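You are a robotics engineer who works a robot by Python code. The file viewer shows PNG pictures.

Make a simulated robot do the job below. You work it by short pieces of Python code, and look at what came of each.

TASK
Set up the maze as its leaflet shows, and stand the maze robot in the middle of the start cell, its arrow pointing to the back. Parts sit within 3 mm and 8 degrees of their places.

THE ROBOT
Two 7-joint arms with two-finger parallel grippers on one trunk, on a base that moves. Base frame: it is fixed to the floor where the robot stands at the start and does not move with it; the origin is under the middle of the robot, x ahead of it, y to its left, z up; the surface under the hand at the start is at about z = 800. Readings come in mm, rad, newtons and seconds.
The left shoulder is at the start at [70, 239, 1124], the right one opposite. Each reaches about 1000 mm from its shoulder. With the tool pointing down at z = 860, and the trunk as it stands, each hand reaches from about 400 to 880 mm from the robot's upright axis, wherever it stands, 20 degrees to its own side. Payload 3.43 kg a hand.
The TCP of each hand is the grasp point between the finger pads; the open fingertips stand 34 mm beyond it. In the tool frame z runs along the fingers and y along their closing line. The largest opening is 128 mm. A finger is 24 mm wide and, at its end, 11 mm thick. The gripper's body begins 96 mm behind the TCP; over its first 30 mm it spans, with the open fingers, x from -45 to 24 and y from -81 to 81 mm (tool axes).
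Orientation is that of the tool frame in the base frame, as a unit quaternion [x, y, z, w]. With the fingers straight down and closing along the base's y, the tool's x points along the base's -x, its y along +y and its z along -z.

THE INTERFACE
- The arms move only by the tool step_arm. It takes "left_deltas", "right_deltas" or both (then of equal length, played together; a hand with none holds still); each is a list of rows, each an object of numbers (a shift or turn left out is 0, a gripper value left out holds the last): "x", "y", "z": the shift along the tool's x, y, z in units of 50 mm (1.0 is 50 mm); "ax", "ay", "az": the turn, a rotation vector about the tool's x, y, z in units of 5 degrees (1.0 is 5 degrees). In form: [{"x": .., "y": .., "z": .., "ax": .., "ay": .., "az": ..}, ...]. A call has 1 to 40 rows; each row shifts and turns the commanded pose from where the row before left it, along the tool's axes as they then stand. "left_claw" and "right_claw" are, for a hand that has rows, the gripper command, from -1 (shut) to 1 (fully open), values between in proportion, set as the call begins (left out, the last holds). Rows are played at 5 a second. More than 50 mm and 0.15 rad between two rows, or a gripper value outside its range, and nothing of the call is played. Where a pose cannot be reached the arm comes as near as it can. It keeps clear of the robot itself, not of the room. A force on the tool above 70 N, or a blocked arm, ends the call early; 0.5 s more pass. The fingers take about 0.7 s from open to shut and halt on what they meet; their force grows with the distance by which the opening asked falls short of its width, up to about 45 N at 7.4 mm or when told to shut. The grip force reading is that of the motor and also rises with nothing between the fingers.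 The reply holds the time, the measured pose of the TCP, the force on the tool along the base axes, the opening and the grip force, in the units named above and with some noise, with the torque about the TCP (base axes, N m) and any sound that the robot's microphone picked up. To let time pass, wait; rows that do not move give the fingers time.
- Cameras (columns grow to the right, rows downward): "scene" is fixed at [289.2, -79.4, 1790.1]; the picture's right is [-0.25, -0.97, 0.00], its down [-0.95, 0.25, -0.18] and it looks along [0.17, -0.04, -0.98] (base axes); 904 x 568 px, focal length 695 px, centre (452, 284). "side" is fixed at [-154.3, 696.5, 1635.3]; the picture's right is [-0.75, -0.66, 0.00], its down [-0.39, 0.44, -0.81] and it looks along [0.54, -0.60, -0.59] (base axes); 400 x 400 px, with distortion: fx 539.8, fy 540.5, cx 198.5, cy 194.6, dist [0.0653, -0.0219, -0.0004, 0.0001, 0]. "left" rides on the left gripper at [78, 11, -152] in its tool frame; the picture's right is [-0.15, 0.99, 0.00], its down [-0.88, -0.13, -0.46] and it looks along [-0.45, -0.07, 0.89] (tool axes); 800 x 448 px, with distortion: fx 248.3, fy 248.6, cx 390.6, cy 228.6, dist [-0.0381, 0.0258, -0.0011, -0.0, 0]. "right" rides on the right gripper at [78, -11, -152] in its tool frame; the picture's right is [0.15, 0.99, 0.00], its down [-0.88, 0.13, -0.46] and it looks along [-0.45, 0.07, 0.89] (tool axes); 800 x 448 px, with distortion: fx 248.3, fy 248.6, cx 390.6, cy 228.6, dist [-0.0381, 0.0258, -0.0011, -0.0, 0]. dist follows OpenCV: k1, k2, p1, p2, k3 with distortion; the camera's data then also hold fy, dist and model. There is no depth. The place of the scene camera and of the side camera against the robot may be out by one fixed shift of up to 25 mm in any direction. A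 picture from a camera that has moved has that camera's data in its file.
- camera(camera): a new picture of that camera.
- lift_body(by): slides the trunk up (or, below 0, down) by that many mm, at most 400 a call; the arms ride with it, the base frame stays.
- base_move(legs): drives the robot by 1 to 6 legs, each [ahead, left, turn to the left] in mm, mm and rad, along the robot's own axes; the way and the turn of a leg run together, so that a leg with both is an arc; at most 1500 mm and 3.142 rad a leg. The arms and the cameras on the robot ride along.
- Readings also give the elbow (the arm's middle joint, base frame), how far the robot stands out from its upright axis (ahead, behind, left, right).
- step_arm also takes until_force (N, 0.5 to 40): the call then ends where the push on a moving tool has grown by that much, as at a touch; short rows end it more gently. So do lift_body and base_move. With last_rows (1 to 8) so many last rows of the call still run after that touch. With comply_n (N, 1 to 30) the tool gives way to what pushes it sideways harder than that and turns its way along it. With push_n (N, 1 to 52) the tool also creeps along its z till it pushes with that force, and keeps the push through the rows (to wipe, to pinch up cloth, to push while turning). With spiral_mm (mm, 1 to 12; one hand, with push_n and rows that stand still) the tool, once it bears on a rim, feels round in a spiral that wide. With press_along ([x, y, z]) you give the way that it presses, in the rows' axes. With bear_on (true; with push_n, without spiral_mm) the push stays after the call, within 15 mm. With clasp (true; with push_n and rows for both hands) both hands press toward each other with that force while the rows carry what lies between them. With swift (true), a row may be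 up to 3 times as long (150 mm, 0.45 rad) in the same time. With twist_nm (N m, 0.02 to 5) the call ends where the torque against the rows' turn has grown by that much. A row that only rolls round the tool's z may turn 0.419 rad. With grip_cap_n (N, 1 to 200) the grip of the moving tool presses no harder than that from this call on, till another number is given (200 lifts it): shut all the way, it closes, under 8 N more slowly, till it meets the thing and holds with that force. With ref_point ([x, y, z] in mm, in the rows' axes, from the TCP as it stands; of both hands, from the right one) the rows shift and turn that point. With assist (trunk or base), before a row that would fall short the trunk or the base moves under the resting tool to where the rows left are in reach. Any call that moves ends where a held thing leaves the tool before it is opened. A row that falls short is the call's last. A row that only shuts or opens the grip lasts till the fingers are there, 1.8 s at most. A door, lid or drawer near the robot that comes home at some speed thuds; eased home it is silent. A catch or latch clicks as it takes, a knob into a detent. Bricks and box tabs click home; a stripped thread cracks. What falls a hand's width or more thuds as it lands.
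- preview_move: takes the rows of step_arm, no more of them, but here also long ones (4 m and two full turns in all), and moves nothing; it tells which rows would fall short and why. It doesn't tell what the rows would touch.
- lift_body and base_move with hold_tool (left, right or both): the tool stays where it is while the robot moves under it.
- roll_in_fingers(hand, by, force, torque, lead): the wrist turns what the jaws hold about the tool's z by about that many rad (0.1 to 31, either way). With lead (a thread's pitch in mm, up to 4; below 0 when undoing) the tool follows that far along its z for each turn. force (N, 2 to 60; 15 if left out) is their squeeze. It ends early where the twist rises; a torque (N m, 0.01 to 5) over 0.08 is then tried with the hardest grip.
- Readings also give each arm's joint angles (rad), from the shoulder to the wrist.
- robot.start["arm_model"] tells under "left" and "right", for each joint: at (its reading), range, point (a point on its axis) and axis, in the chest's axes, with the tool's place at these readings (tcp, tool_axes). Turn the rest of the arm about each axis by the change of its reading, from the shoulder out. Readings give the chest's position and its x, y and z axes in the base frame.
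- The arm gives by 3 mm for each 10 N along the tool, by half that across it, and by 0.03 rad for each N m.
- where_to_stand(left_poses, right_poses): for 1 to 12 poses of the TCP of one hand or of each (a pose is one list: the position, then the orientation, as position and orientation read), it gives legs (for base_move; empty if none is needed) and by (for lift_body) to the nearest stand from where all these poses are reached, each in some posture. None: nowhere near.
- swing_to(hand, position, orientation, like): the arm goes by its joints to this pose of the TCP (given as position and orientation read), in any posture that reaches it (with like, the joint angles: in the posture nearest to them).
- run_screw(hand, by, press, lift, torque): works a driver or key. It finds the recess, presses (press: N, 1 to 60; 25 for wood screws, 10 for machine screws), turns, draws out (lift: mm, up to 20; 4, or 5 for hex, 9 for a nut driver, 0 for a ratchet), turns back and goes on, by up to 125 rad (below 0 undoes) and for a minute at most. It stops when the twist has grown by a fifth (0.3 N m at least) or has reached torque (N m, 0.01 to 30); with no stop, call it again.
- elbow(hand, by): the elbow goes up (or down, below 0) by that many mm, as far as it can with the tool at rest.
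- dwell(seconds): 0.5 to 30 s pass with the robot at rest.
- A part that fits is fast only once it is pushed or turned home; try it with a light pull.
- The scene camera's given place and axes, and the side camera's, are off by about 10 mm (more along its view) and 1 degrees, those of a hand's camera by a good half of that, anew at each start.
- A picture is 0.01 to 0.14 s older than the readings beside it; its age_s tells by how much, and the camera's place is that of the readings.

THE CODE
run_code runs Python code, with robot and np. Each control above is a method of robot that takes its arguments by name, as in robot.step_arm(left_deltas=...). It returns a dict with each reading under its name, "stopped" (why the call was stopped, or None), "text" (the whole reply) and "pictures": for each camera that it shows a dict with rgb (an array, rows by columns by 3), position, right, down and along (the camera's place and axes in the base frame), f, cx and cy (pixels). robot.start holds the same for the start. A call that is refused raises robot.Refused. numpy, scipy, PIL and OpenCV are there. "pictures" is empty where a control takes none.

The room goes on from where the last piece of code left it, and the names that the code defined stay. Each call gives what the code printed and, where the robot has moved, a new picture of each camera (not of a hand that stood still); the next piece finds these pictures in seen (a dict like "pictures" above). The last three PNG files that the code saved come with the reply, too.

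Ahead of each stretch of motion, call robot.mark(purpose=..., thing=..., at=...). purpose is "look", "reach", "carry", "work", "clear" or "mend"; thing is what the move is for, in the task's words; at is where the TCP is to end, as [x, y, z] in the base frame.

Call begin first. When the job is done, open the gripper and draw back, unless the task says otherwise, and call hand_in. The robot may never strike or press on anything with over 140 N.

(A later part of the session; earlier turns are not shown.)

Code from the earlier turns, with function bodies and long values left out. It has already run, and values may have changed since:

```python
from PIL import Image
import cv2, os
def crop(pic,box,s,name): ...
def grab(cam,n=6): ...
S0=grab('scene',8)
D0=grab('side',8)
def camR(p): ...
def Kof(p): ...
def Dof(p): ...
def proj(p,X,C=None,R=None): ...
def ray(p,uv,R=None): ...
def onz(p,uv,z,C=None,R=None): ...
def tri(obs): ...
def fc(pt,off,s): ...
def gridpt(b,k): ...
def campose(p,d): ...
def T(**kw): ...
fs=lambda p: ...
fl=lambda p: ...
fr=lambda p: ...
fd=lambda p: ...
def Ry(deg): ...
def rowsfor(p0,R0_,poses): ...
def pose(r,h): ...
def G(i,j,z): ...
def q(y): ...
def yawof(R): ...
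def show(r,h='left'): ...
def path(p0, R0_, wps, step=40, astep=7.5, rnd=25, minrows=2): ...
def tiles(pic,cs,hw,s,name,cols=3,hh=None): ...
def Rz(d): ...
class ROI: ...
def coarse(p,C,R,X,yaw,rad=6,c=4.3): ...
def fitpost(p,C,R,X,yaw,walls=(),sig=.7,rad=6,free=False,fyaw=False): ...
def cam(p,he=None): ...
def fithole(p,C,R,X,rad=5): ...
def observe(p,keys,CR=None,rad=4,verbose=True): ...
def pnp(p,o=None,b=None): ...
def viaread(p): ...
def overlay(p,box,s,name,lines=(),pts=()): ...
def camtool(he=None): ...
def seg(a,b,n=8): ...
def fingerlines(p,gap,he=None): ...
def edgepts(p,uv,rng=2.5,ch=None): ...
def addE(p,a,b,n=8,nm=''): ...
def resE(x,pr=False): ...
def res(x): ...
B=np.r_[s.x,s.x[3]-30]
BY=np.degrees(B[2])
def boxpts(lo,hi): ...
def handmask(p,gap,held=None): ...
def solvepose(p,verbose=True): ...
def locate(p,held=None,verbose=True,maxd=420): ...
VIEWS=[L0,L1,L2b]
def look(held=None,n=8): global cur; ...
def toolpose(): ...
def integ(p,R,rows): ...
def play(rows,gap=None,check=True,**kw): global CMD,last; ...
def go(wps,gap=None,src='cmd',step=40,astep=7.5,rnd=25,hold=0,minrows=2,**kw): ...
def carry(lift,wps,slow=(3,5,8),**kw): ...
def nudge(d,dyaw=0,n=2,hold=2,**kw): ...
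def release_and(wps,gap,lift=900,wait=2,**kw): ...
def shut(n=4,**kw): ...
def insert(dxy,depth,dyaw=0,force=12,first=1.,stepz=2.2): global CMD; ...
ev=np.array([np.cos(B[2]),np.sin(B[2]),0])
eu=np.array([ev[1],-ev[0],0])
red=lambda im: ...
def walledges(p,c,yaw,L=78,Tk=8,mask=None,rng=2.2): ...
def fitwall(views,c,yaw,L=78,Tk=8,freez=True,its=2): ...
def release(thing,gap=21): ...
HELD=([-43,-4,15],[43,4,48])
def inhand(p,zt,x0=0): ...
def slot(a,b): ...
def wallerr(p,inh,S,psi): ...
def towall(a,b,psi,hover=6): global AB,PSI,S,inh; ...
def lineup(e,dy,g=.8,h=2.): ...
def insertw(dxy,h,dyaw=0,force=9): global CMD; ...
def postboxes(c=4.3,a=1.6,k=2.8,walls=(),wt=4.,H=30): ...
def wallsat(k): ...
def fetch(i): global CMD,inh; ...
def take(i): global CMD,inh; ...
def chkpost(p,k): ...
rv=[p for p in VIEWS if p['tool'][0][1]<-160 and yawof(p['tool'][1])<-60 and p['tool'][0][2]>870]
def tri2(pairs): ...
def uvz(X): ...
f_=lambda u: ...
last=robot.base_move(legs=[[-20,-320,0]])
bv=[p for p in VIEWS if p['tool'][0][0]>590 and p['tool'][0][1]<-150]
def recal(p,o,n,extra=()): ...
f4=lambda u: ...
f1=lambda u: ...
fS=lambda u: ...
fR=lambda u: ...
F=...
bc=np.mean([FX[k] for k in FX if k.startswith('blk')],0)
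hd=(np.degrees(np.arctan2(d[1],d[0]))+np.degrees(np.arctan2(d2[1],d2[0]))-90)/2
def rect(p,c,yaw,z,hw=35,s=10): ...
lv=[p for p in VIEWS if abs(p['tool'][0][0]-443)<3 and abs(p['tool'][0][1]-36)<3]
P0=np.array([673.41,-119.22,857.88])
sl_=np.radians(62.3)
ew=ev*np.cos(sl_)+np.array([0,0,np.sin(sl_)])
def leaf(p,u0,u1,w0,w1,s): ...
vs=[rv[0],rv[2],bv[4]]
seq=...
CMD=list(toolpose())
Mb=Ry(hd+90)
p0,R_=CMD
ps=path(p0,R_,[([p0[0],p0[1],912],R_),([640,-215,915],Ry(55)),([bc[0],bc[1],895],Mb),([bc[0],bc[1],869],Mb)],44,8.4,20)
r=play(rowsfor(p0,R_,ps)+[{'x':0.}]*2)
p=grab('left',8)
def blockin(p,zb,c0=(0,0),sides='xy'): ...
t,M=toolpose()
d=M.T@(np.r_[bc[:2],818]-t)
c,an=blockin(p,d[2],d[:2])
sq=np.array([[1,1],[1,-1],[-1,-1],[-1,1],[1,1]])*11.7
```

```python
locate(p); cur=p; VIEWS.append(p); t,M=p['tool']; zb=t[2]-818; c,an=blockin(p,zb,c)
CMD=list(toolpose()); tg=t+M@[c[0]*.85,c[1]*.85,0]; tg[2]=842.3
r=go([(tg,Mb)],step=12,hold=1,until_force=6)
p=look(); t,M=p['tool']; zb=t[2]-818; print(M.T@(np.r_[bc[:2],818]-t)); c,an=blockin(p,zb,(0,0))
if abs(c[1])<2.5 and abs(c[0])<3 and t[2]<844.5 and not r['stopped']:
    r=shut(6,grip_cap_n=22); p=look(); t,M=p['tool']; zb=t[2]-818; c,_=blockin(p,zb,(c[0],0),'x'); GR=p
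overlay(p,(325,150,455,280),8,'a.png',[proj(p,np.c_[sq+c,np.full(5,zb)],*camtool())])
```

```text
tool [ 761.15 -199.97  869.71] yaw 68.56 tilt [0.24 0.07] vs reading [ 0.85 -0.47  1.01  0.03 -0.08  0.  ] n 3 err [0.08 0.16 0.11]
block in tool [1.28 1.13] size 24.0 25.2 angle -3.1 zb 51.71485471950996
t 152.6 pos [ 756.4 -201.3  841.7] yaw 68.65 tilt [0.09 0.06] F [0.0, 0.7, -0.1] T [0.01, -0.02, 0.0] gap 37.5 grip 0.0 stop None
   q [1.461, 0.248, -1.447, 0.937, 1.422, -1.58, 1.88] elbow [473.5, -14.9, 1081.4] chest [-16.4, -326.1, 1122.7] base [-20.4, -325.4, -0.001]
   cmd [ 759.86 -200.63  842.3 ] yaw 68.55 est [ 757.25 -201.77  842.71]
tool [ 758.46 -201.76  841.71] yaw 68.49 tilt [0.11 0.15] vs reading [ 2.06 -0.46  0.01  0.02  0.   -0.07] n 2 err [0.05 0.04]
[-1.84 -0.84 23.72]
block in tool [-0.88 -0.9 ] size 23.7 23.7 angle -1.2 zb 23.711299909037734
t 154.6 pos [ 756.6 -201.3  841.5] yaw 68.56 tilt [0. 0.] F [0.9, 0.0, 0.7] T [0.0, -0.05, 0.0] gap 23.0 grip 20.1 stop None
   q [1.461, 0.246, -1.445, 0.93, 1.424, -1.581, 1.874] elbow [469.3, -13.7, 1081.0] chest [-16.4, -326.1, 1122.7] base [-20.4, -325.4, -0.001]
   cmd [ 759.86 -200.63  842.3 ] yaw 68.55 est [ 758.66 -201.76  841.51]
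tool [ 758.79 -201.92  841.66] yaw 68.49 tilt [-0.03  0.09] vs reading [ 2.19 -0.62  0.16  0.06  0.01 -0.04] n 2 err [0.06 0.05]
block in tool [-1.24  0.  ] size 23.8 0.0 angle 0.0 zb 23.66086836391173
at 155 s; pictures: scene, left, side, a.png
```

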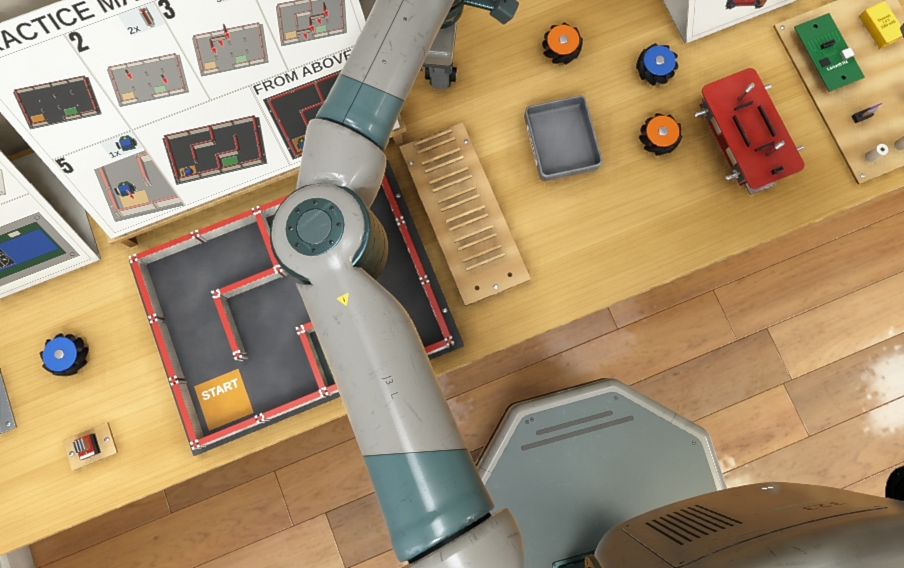

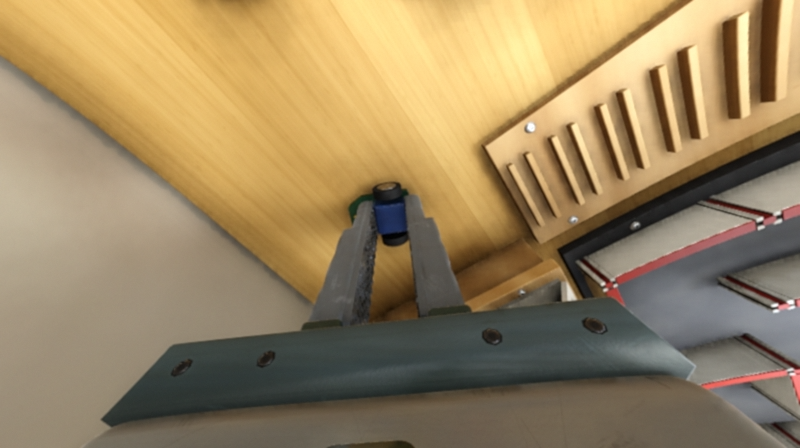

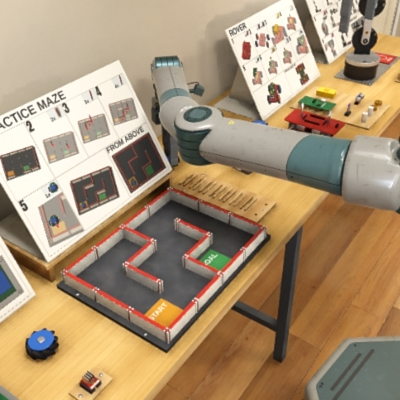

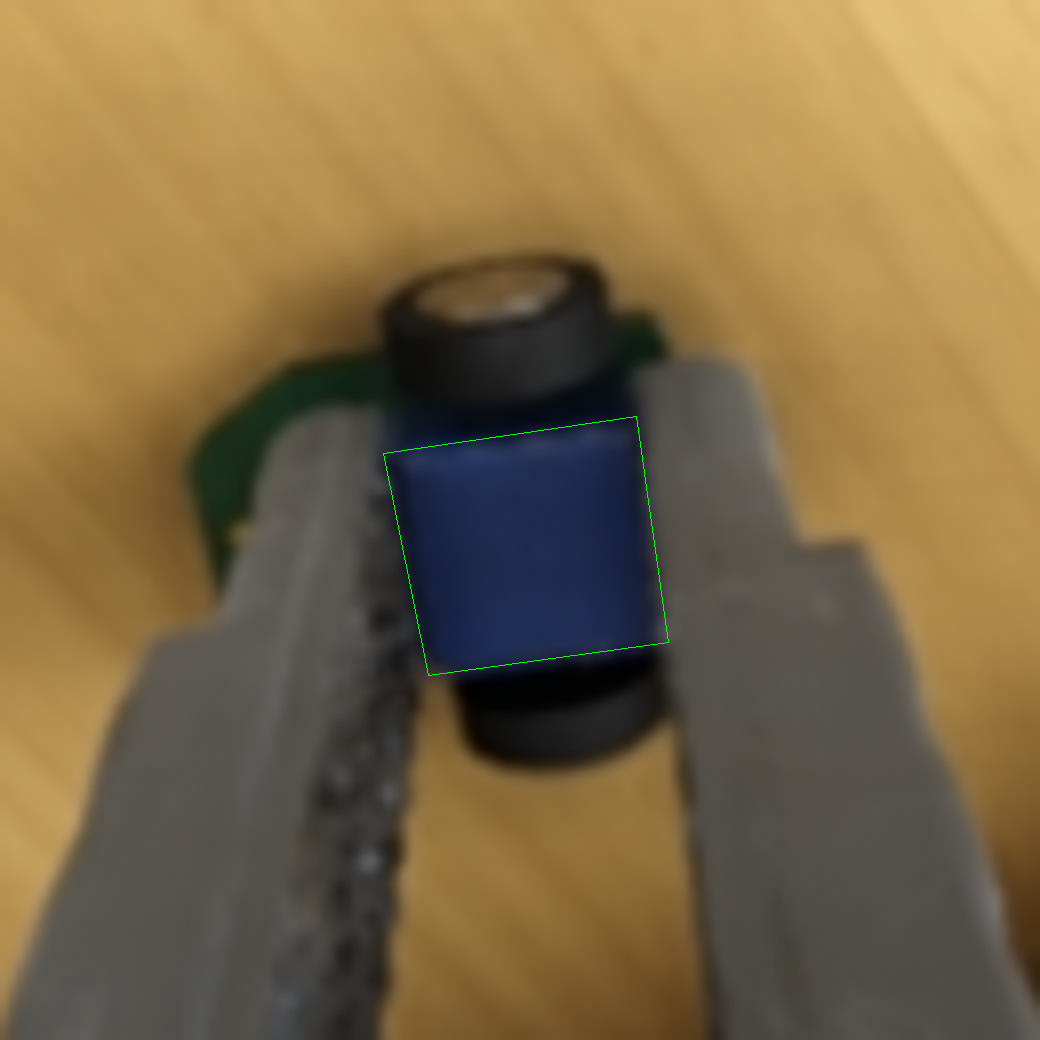

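```python
rin=np.array([-1.3,-7.8,41.7]); SC=G(.5,.5,808.1); Ms=Ry(BY+90); tg=SC-Ms@rin; print(tg,Ms@[0,-1,0],ev)
robot.mark(purpose='carry',thing='maze robot',at=[float(v) for v in tg])
p0,R_=CMD
ps=path(p0,R_,[([p0[0],p0[1],895],R_),([630,-205,915],Ry(hd+95)),([tg[0],tg[1],915],Ms),(tg+[0,0,11],Ms)],42,8,22); print(len(ps))
r=play(rowsfor(p0,R_,ps)+[{'x':0.}]*2)
HB=([-26,-34,18],[24,20,42]); p=look(HB); t,M=p['tool']; c,_=blockin(p,zb,(c[0],0),'x'); e=t+M@rin-SC; print('robot - cell',e,'dyaw',yawof(M)-BY-90)
overlay(p,(300,130,480,300),6,'a.png',[proj(p,np.c_[sq+c,np.full(5,zb)],*camtool())])
```

```text
[368.37 208.04 849.8 ] [0.99 0.12 0.  ] [0.99 0.12 0.  ]
20
t 159.9 pos [364.9 209.7 858.9] yaw 96.90 tilt [-0.14 -0.33] F [-0.7, -0.6, 0.5] T [-0.03, 0.03, 0.01] gap 23.0 grip 19.9 stop None
   q [1.248, 1.642, -1.349, 2.145, 1.539, -1.471, 2.199] elbow [50.7, 343.8, 1130.7] chest [-18.4, -324.2, 1124.5] base [-20.4, -325.4, -0.001]
   cmd [368.37 208.04 860.8 ] yaw 96.99 est [367.09 209.08 859.06]
tool [364.97 207.19 859.83] yaw 96.91 tilt [-0.26 -0.39] vs reading [ 0.07 -2.51  0.93 -0.07  0.05  0.05] n 5 err [0.03 0.17 0.07 0.12 0.1 ]
block in tool [-1.36  0.  ] size 24.2 0.0 angle 0.0 zb 23.66086836391173
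robot - cell [-3.59 -1.15  9.98] dyaw -0.07914491956331915
at 160 s; pictures: scene, left, side, a.png
```

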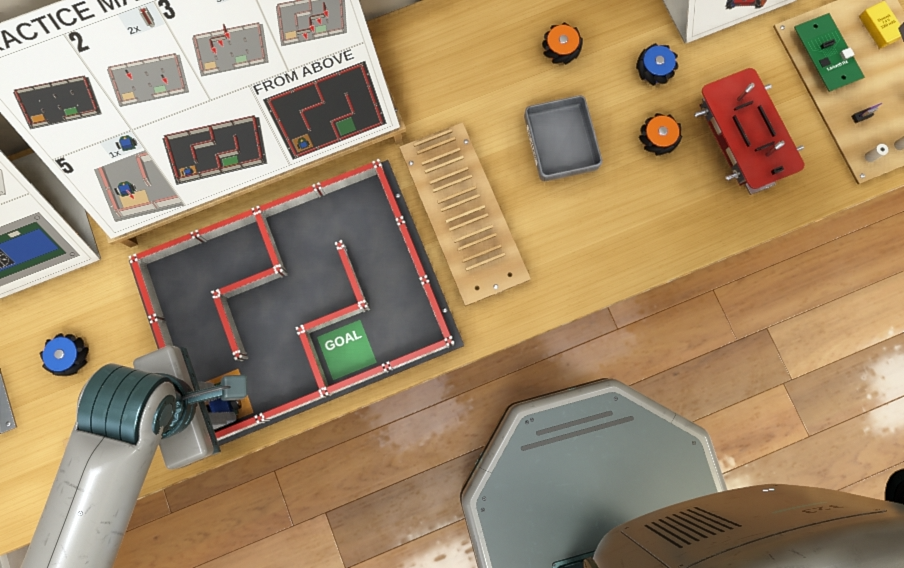

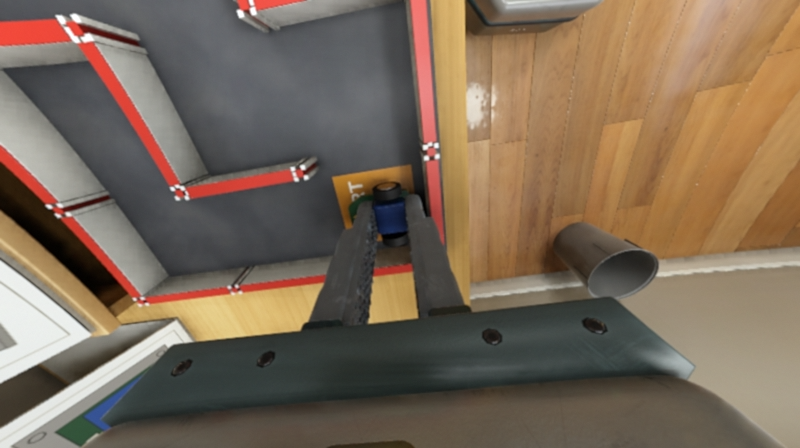

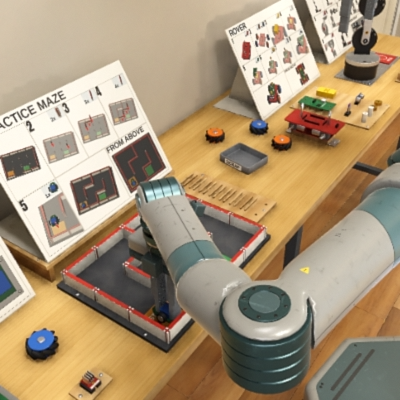

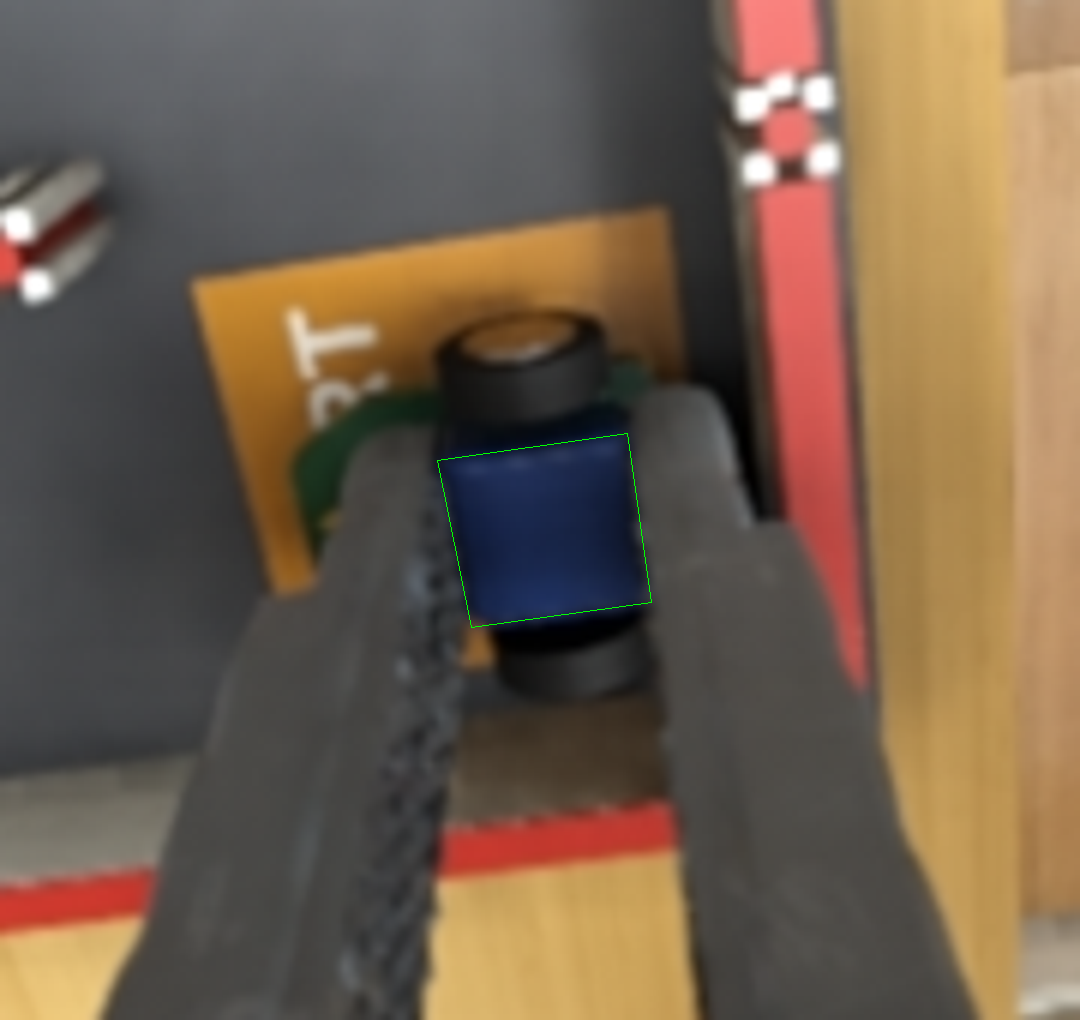

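```python
r=insert(-e[:2]*.85,16,force=3,first=2.5,stepz=2)
p=look(HB); t,M=p['tool']; c,_=blockin(p,zb,(c[0],0),'x'); e=t+M@rin-SC; print('robot - cell',e,'dyaw',yawof(M)-BY-90)
overlay(p,(300,130,480,300),6,'a.png',[proj(p,np.c_[sq+c,np.full(5,zb)],*camtool())])
```

```text
t 161.7 pos [366.3 208.  851.1] yaw 96.90 tilt [-0.14 -0.33] F [0.2, -1.0, 0.7] T [0.01, 0.0, -0.03] gap 23.0 grip 20.4 stop stopped in row 6 (left hand): the force on the tool changed by as much as was asked; the commanded pose now lies on the row's line, as far along as the tool got
   q [1.234, 1.635, -1.358, 2.136, 1.527, -1.452, 2.199] elbow [56.2, 344.6, 1129.7] chest [-18.4, -324.2, 1124.5] base [-20.4, -325.4, -0.001]
   >> stopped in row 6 (left hand): the force on the tool changed by as much as was asked; the commanded pose now lies on the row's line, as far along as the tool got
   cmd [371.42 209.02 844.8 ] yaw 96.99 est [366.37 205.49 852.03]
tool [367.85 207.16 852.  ] yaw 96.89 tilt [-0.17 -0.44] vs reading [ 1.55 -0.84  0.9  -0.09  0.02  0.06] n 5 err [0.09 0.18 0.06 0.09 0.14]
block in tool [-1.41  0.  ] size 24.2 0.0 angle 0.0 zb 23.66086836391173
robot - cell [-0.64 -1.22  2.16] dyaw -0.09712884836467595
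at 162 s; pictures: scene, left, side, a.png
```

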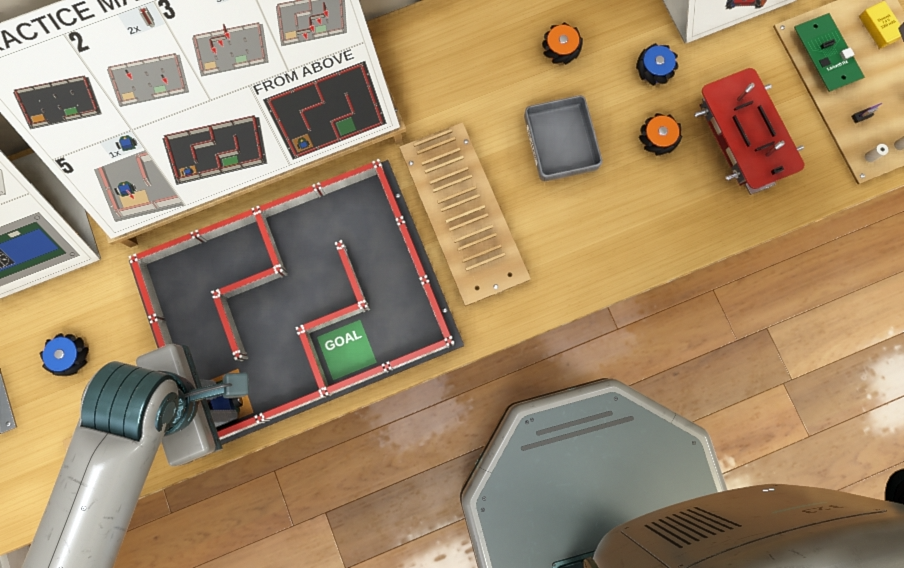

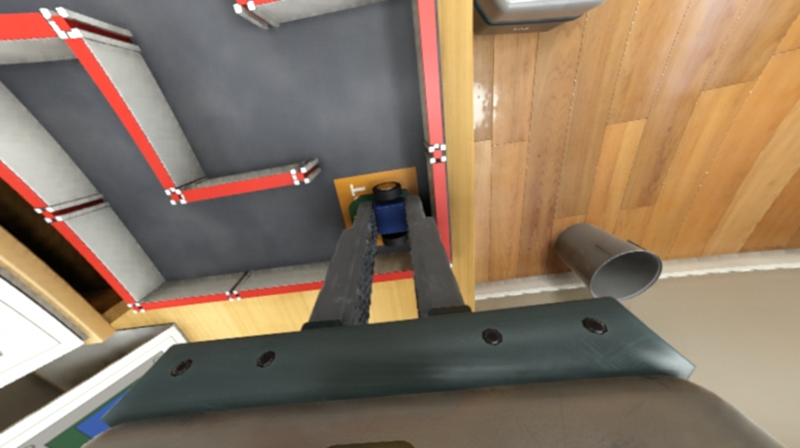

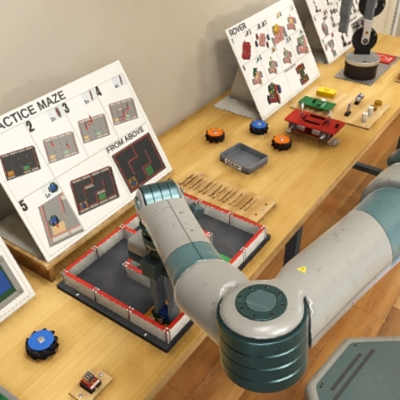

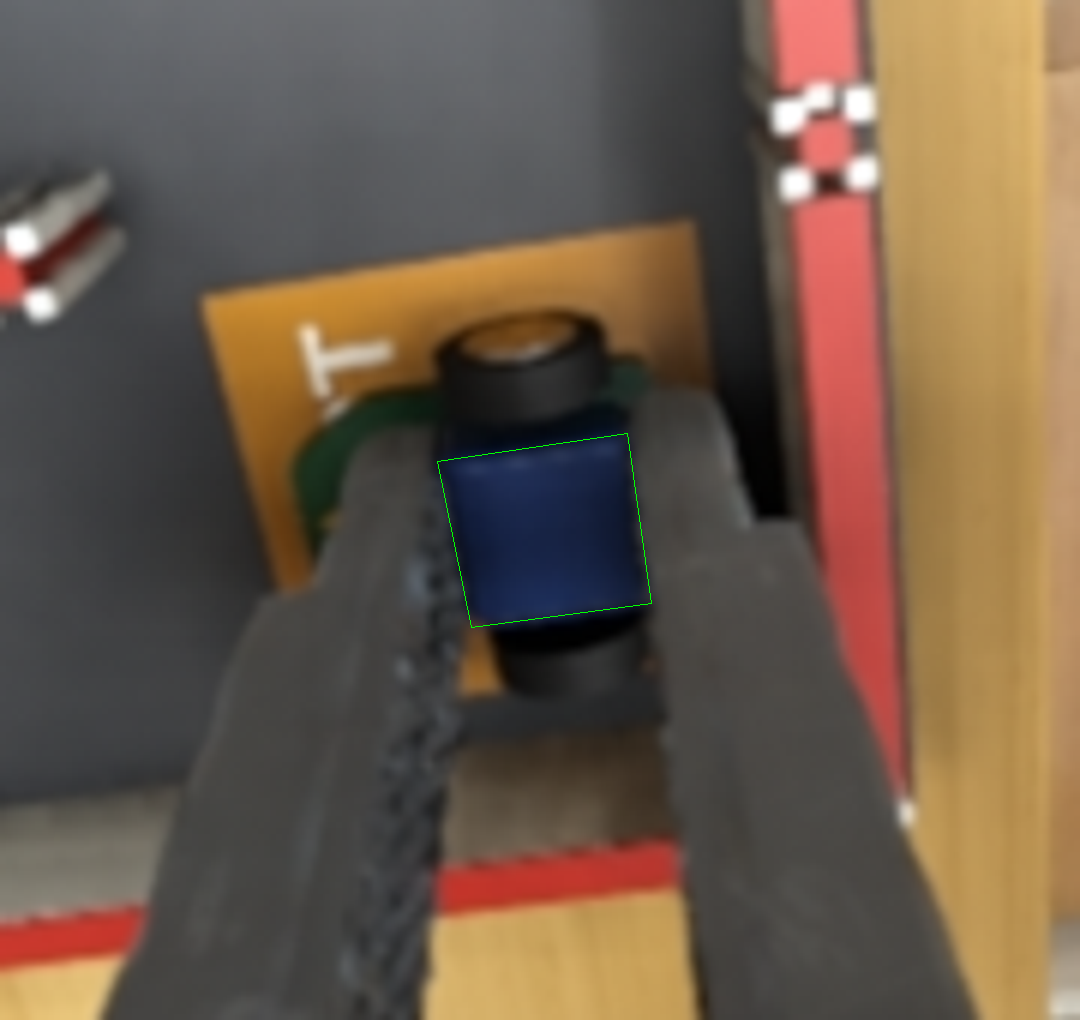

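```python
CMD=list(toolpose()); p0,R_=CMD
r=play(rowsfor(p0,R_,[(p0+[.6,1.1,0],R_),(p0+[.6,1.1,-1],R_),(p0+[.6,1.1,-2.5],R_)])+[{'x':0.}]*3)
p=look(HB); t,M=p['tool']; c,_=blockin(p,zb,(c[0],0),'x'); e=t+M@rin-SC; print('robot - cell',e,'dyaw',yawof(M)-BY-90)
```

```text
t 162.9 pos [368.4 210.2 852.8] yaw 96.81 tilt [ 0.02 -0.32] F [-1.0, 0.7, 5.5] T [0.05, -0.04, 0.05] gap 23.0 grip 20.0 stop None
   q [1.232, 1.63, -1.356, 2.131, 1.524, -1.452, 2.197] elbow [58.9, 342.2, 1130.8] chest [-18.9, -324.7, 1124.6] base [-20.5, -325.4, -0.001]
   cmd [368.45 208.26 849.5 ] yaw 96.89 est [369.95 209.36 853.7 ]
tool [369.35 208.   851.88] yaw 96.92 tilt [-0.12 -0.29] vs reading [ 0.95 -2.2  -0.92  0.    0.09  0.06] n 5 err [0.05 0.21 0.07 0.13 0.16]
block in tool [-1.44  0.  ] size 24.2 0.0 angle 0.0 zb 23.66086836391173
robot - cell [ 0.89 -0.26  2.05] dyaw -0.07259425684878806
at 163 s; pictures: scene, side
```

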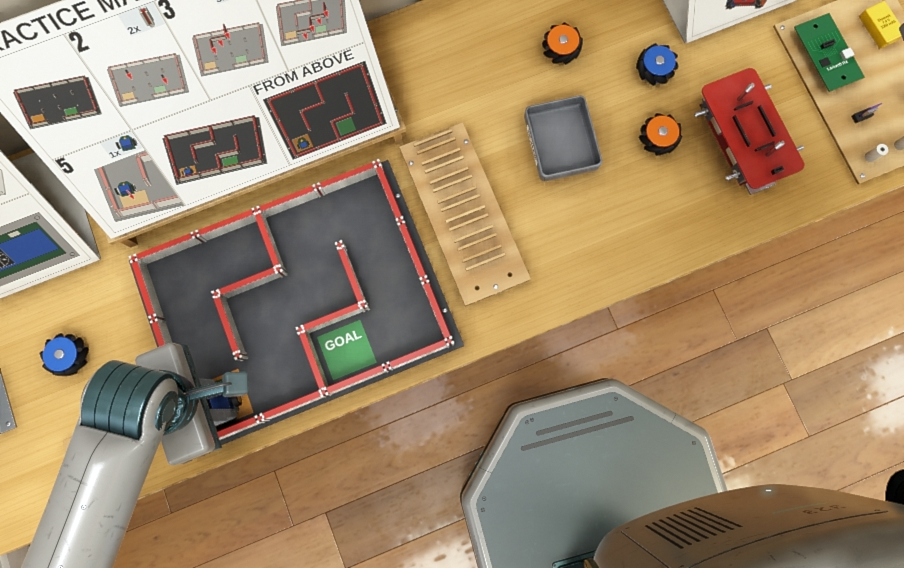

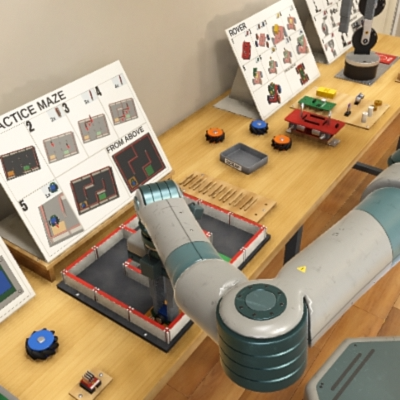

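```python
robot.mark(purpose='clear',thing='maze robot',at=[369,208,965])
p0,R_=CMD
ps=[(p0+[0,0,2],R_),(p0+[0,0,2.3],R_),(p0+[0,0,2.3],R_)]
r=play(rowsfor(p0,R_,ps),gap=33)
assert r['left_finger_gap']>29
p0,R_=CMD
ps=[(p0+[0,0,z],R_) for z in (4,11,22,42,70,95,108,113)]
r=play(rowsfor(p0,R_,ps)+[{'x':0.}])
p=look(); SF=grab('scene',8); SF['CR']=S0['CR']; DF=grab('side',8); DF['CR']=D0['CR']
Image.fromarray(np.vstack([np.hstack([rect(q_,SC,BY,z,40,6) for z in (808.1,815.1,828.1)]) for q_ in (p,SF)])).save('a.png')
crop(SF,(110,140,480,470),3.4,'b.png'); crop(DF,(45,170,285,360),5.5,'c.png')
for k in [(1,2),(3,1)]:
    for q_ in VIEWS[-22:]:
        uv=proj(q_,gridpt(B,k),*q_['CR'])[0]; Y=(gridpt(B,k)-q_['CR'][0])@q_['CR'][1]
        if Y[2]>50 and 15<uv[0]<785 and 15<uv[1]<433 and not cv2.dilate(handmask(q_,q_['rd']['left_finger_gap']),np.ones((15,15),np.uint8))[int(uv[1]),int(uv[0])]: chkpost(q_,k)
```

```text
t 164.0 pos [367.9 209.8 852.9] yaw 96.97 tilt [-0.14 -0.33] F [1.1, 0.1, 0.1] T [0.02, 0.01, 0.0] gap 32.9 grip 0.2 stop None
   q [1.234, 1.63, -1.353, 2.131, 1.527, -1.457, 2.199] elbow [58.9, 342.2, 1130.8] chest [-18.3, -324.1, 1124.5] base [-20.4, -325.4, -0.001]
   cmd [368.45 208.26 851.8 ] yaw 96.89 est [368.85 207.6  851.98]
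t 166.1 pos [368.9 210.4 965.6] yaw 97.13 tilt [-0.07 -0.25] F [0.8, -0.9, 0.3] T [0.0, 0.02, 0.02] gap 32.9 grip 0.1 stop None
   q [1.36, 1.616, -1.133, 2.114, 1.7, -1.758, 2.208] elbow [61.9, 342.7, 1135.7] chest [-18.4, -324.2, 1124.5] base [-20.4, -325.4, -0.001]
   cmd [368.45 208.26 964.8 ] yaw 96.89 est [369.85 208.2  964.68]
tool [369.6  208.64 966.  ] yaw 97.07 tilt [-0.09 -0.32] vs reading [ 0.7  -1.76  0.4  -0.07  0.03 -0.04] n 9 err [0.06 0.06 0.06 0.06 0.12 0.02 0.13 0.18 0.07]
post (1, 2) [-0.16  0.13  0.  ] dyaw -5.4 rms 20.5
post (1, 2) [-0.13  0.19  0.  ] dyaw -5.4 rms 20.7
post (1, 2) [-0.29  0.08  0.  ] dyaw -5.4 rms 23.8
post (1, 2) [-0.3  0.1  0. ] dyaw -5.4 rms 24.6
post (1, 2) [-0.05  0.46  0.  ] dyaw -5.4 rms 23.9
post (1, 2) [-0.22  0.05  0.  ] dyaw -5.5 rms 19.7
post (1, 2) [-0.23  0.2   0.  ] dyaw -4.6 rms 22.3
post (1, 2) [-0.16  0.18  0.  ] dyaw -4.5 rms 21.9
post (1, 2) [-0.13  0.08  0.  ] dyaw -4.1 rms 12.9
post (3, 1) [-0.2   0.05  0.  ] dyaw -0.5 rms 14.4
post (3, 1) [-0.1   0.02  0.  ] dyaw 1.7 rms 13.4
post (3, 1) [-0.12  0.1   0.  ] dyaw 0.5 rms 16.3
post (3, 1) [-0.26  0.1   0.  ] dyaw 0.3 rms 15.6
at 166 s; pictures: scene, left, side, a.png, b.png, c.png
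```

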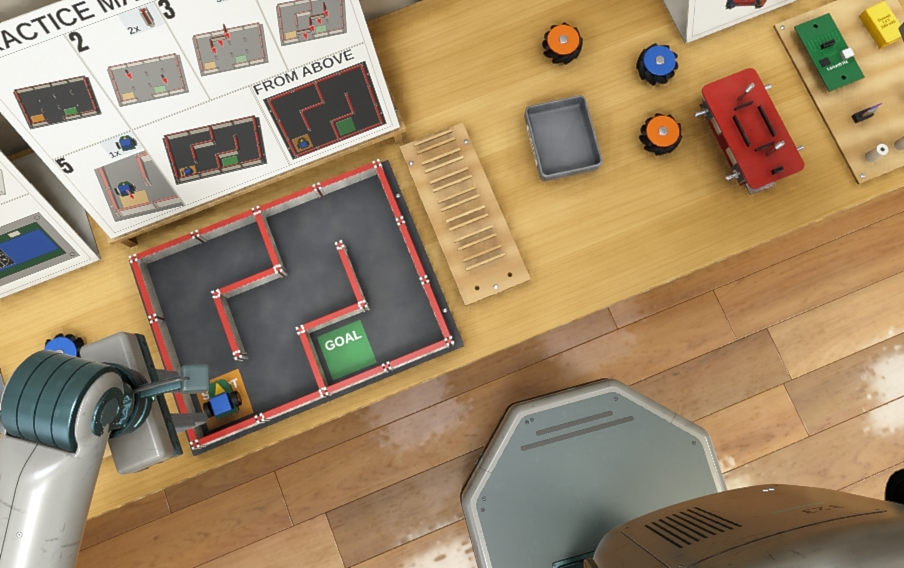

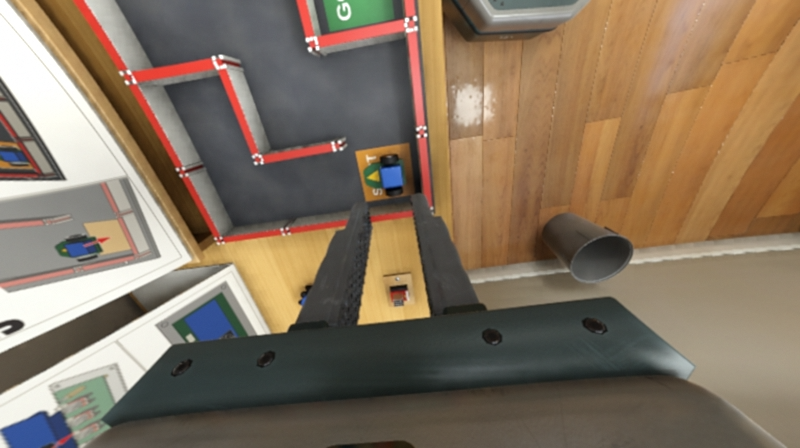

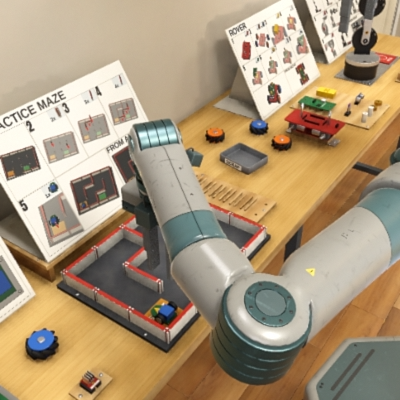

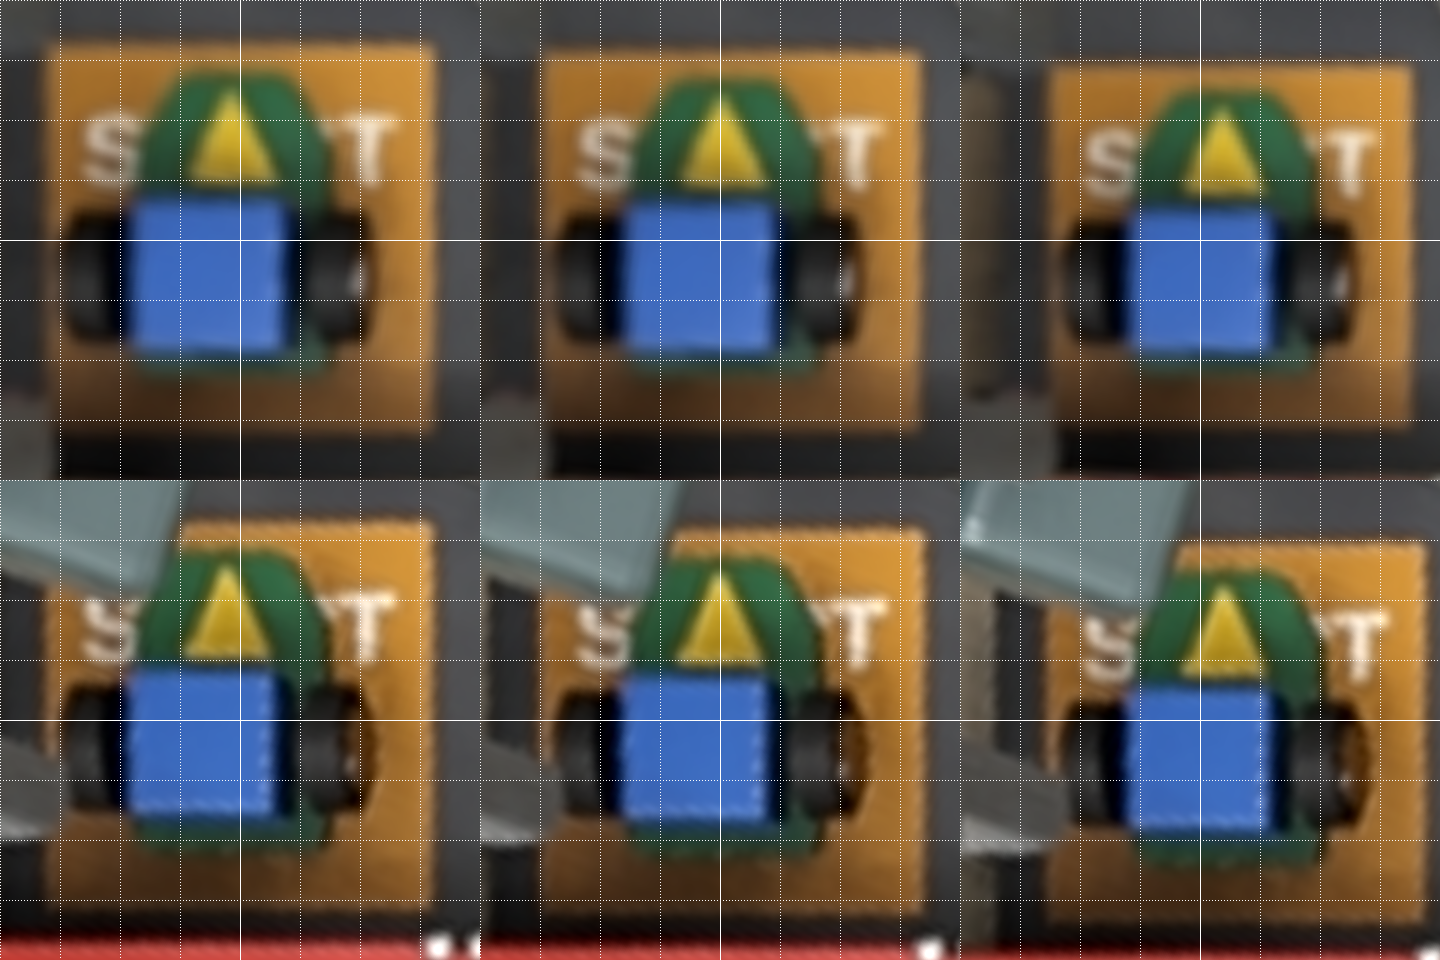

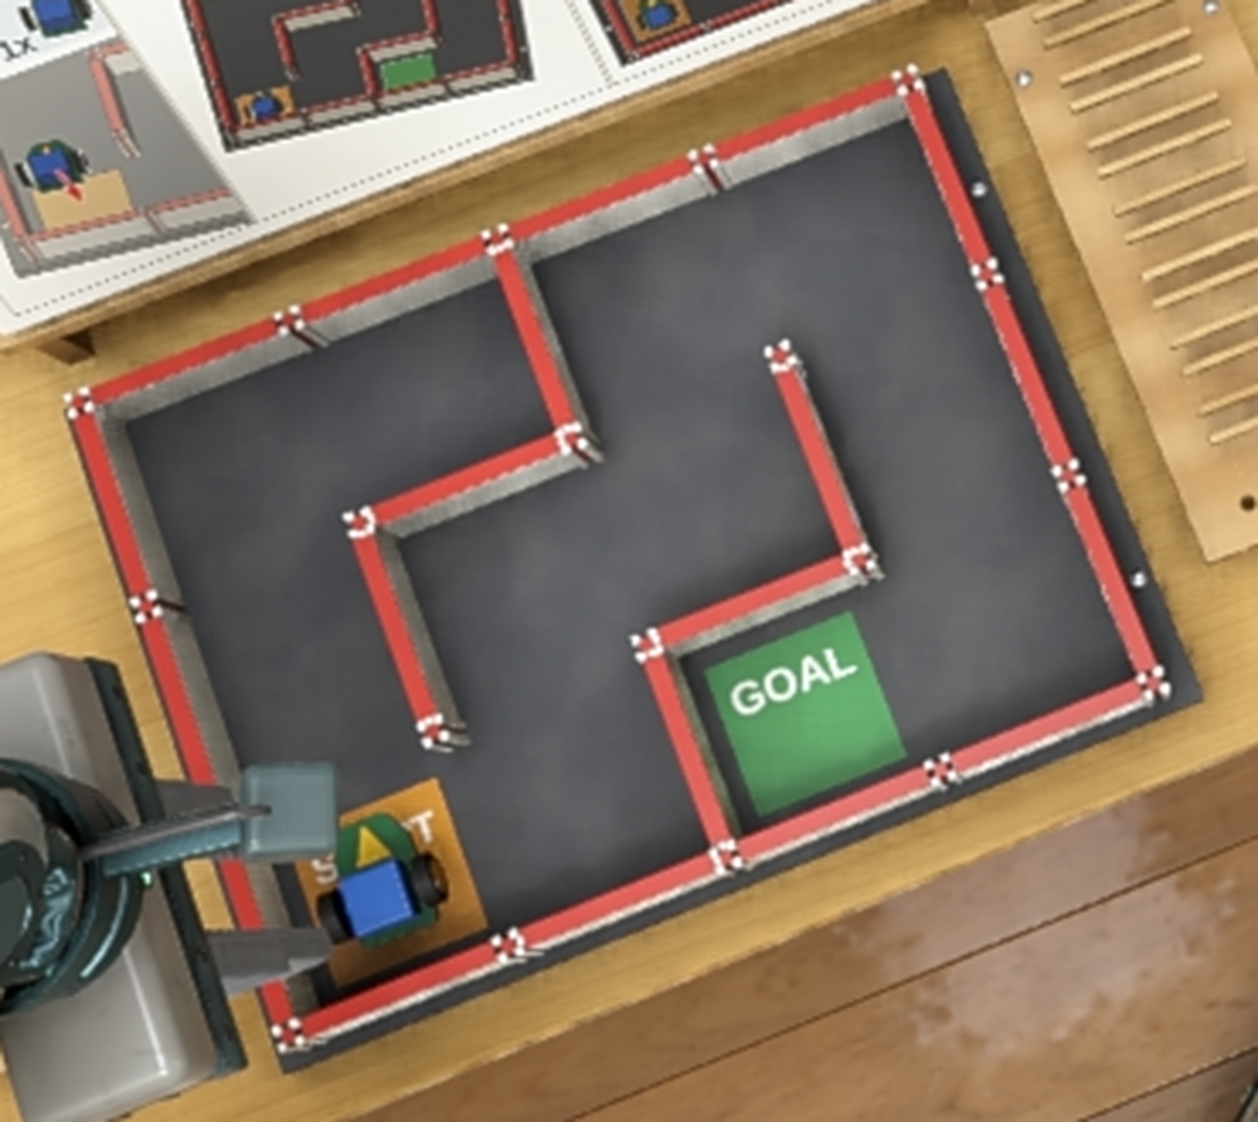

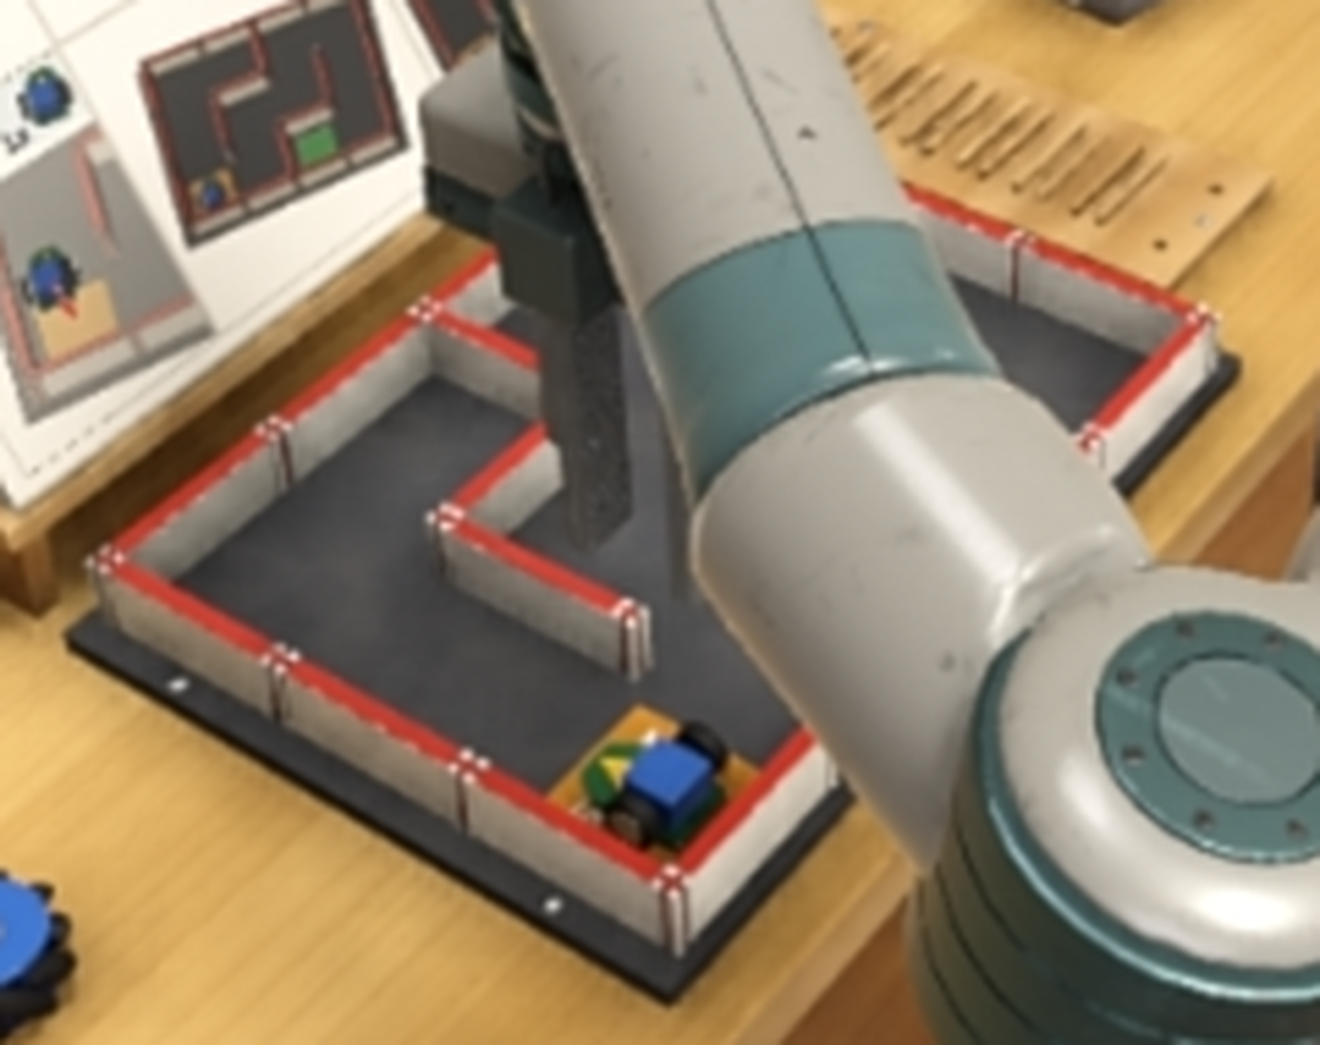

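```python
def vedge(q_,v,z,us,ch,rng=3):
    X=np.array([SC+v*ev+u*eu for u in us]); X[:,2]=z
    e,_,_=edgepts(q_,proj(q_,X,*q_['CR']),rng,ch); return ((onz(q_,e,z,*q_['CR'])-SC)@ev).mean()
rg=lambda im:im[...,0]-im[...,1]; bl=lambda im:im[...,2]-im[...,1]; rb=lambda im:im[...,0]-im[...,2]
for q_ in (p,SF):
    o=[vedge(q_,32,808.3,np.linspace(12,26,6),rb),vedge(q_,-32,808.3,np.linspace(0,26,6),rb)]
    d=[vedge(q_,27,815,np.linspace(-5,5,5),rg,2),vedge(q_,-23,815,np.linspace(-10,10,6),rg,2)]
    b=[vedge(q_,5.5,828,np.linspace(-8,8,6),bl,1.6),vedge(q_,-18.5,828,np.linspace(-8,8,6),bl,2)]
    print('orange',np.array(o),np.mean(o).round(2),'deck',np.array(d),np.mean(d).round(2),'block',np.array(b),np.mean(b).round(2))
for q_ in (lv[0],):
    im=leaf(q_,-175,-105,10,65,14).astype(float)
    def e1(ch,c0,c1,y,r=14):
        g=np.abs(np.gradient(ch(im)[:,c0:c1].mean(1)))[y-r:y+r]; w=np.clip(g-.5*g.max(),0,None); return (w@np.arange(y-r,y+r))/w.sum()
    o=[e1(rb,480,740,295),e1(rb,480,740,603)]; d=[e1(rg,585,640,323),e1(rg,560,670,570)]; b=[e1(bl,575,660,433),e1(bl,575,660,546)]
    k=64/(o[1]-o[0]); print('leaflet scale',1/k,[(np.mean(o)-np.array(x))/4.9 for x in (o,d,b)])
for k in [(1,2),(2,1),(2,2),(1,1)]: chkpost(p,k)
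for k in [(1,2),(2,1),(3,1)]: chkpost(SF,k)
Image.fromarray(np.hstack([rect(p,gridpt(B,(1,2)),BY,838.1,10,30),rect(p,gridpt(B,(2,1)),BY,838.1,10,30)])).save('a.png')
```

```text
orange [ 32.39 -32.15] 0.12 deck [ 26.69 -22.46] 2.11 block [  5.77 -18.96] -6.6
orange [ 32.92 -35.28] -1.18 deck [ 27.05 -22.62] 2.21 block [  6.14 -19.05] -6.46
leaflet scale 4.807614000939234 [array([ 31.4, -31.4]), array([ 25.66, -24.31]), array([  3.63, -19.82])]
post (1, 2) [-0.13  0.08  0.  ] dyaw -4.1 rms 12.9
post (2, 1) [-0.06  0.04  0.  ] dyaw -0.7 rms 13.2
post (2, 2) [ 0.06 -0.08  0.  ] dyaw 0.1 rms 10.7
post (1, 1) [-0.02  0.02  0.  ] dyaw -0.1 rms 12.3
post (1, 2) [0.45 0.36 0.  ] dyaw -2.8 rms 13.5
post (2, 1) [0.39 0.21 0.  ] dyaw -1.7 rms 15.0
post (3, 1) [0.33 0.35 0.  ] dyaw 0.9 rms 16.1
at 166 s; pictures: a.png
```

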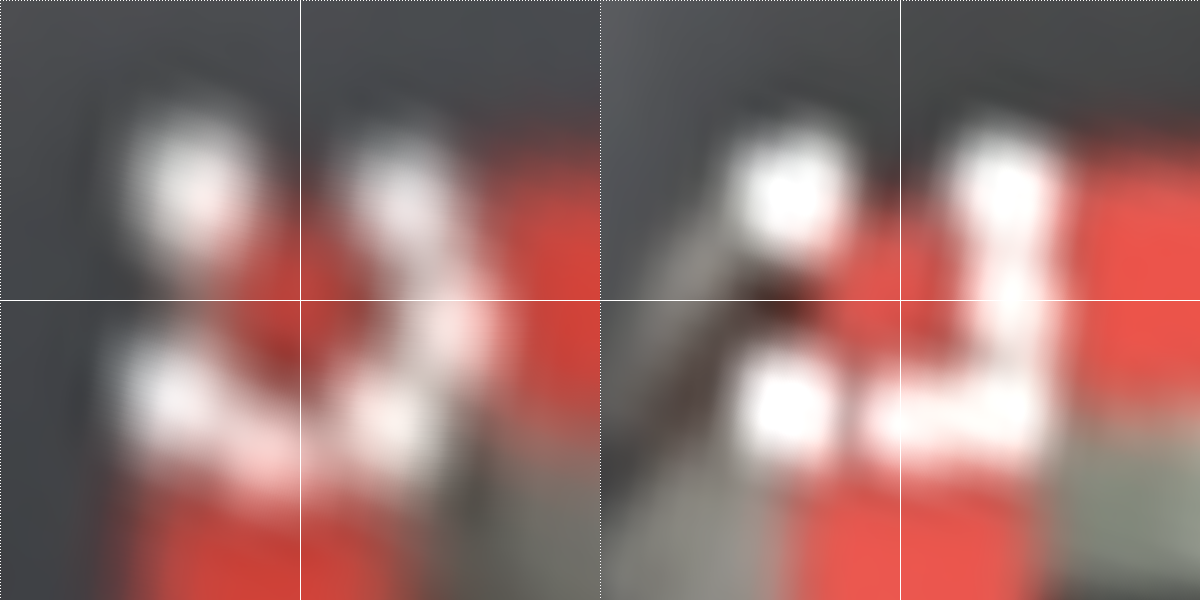

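```python
robot.mark(purpose='clear',thing='maze',at=[345,250,1030])
r=go([([345,250,1030],CMD[1])],gap=128,step=30,minrows=4)
S9=grab('scene',6); crop(S9,(110,30,550,470),2.8,'a.png')
dif=np.abs(S9['rgb'].astype(float)-S0['rgb']).max(2); Image.fromarray(np.clip(dif*3,0,255).astype(np.uint8)).save('b.png')
```

```text
t 167.6 pos [ 344.9  252.1 1031.8] yaw 96.90 tilt [-0.22 -0.42] F [0.5, 0.1, -0.6] T [0.0, 0.0, -0.02] gap 127.6 grip 0.1 stop None
   q [1.424, 1.658, -1.014, 2.012, 1.773, -1.932, 2.089] elbow [40.2, 344.2, 1145.6] chest [-18.5, -324.1, 1124.5] base [-20.4, -325.4, -0.001]
   cmd [ 345.  250. 1030.] yaw 96.89 est [ 345.6   250.34 1032.2 ]
at 168 s; pictures: scene, left, side, a.png, b.png
```

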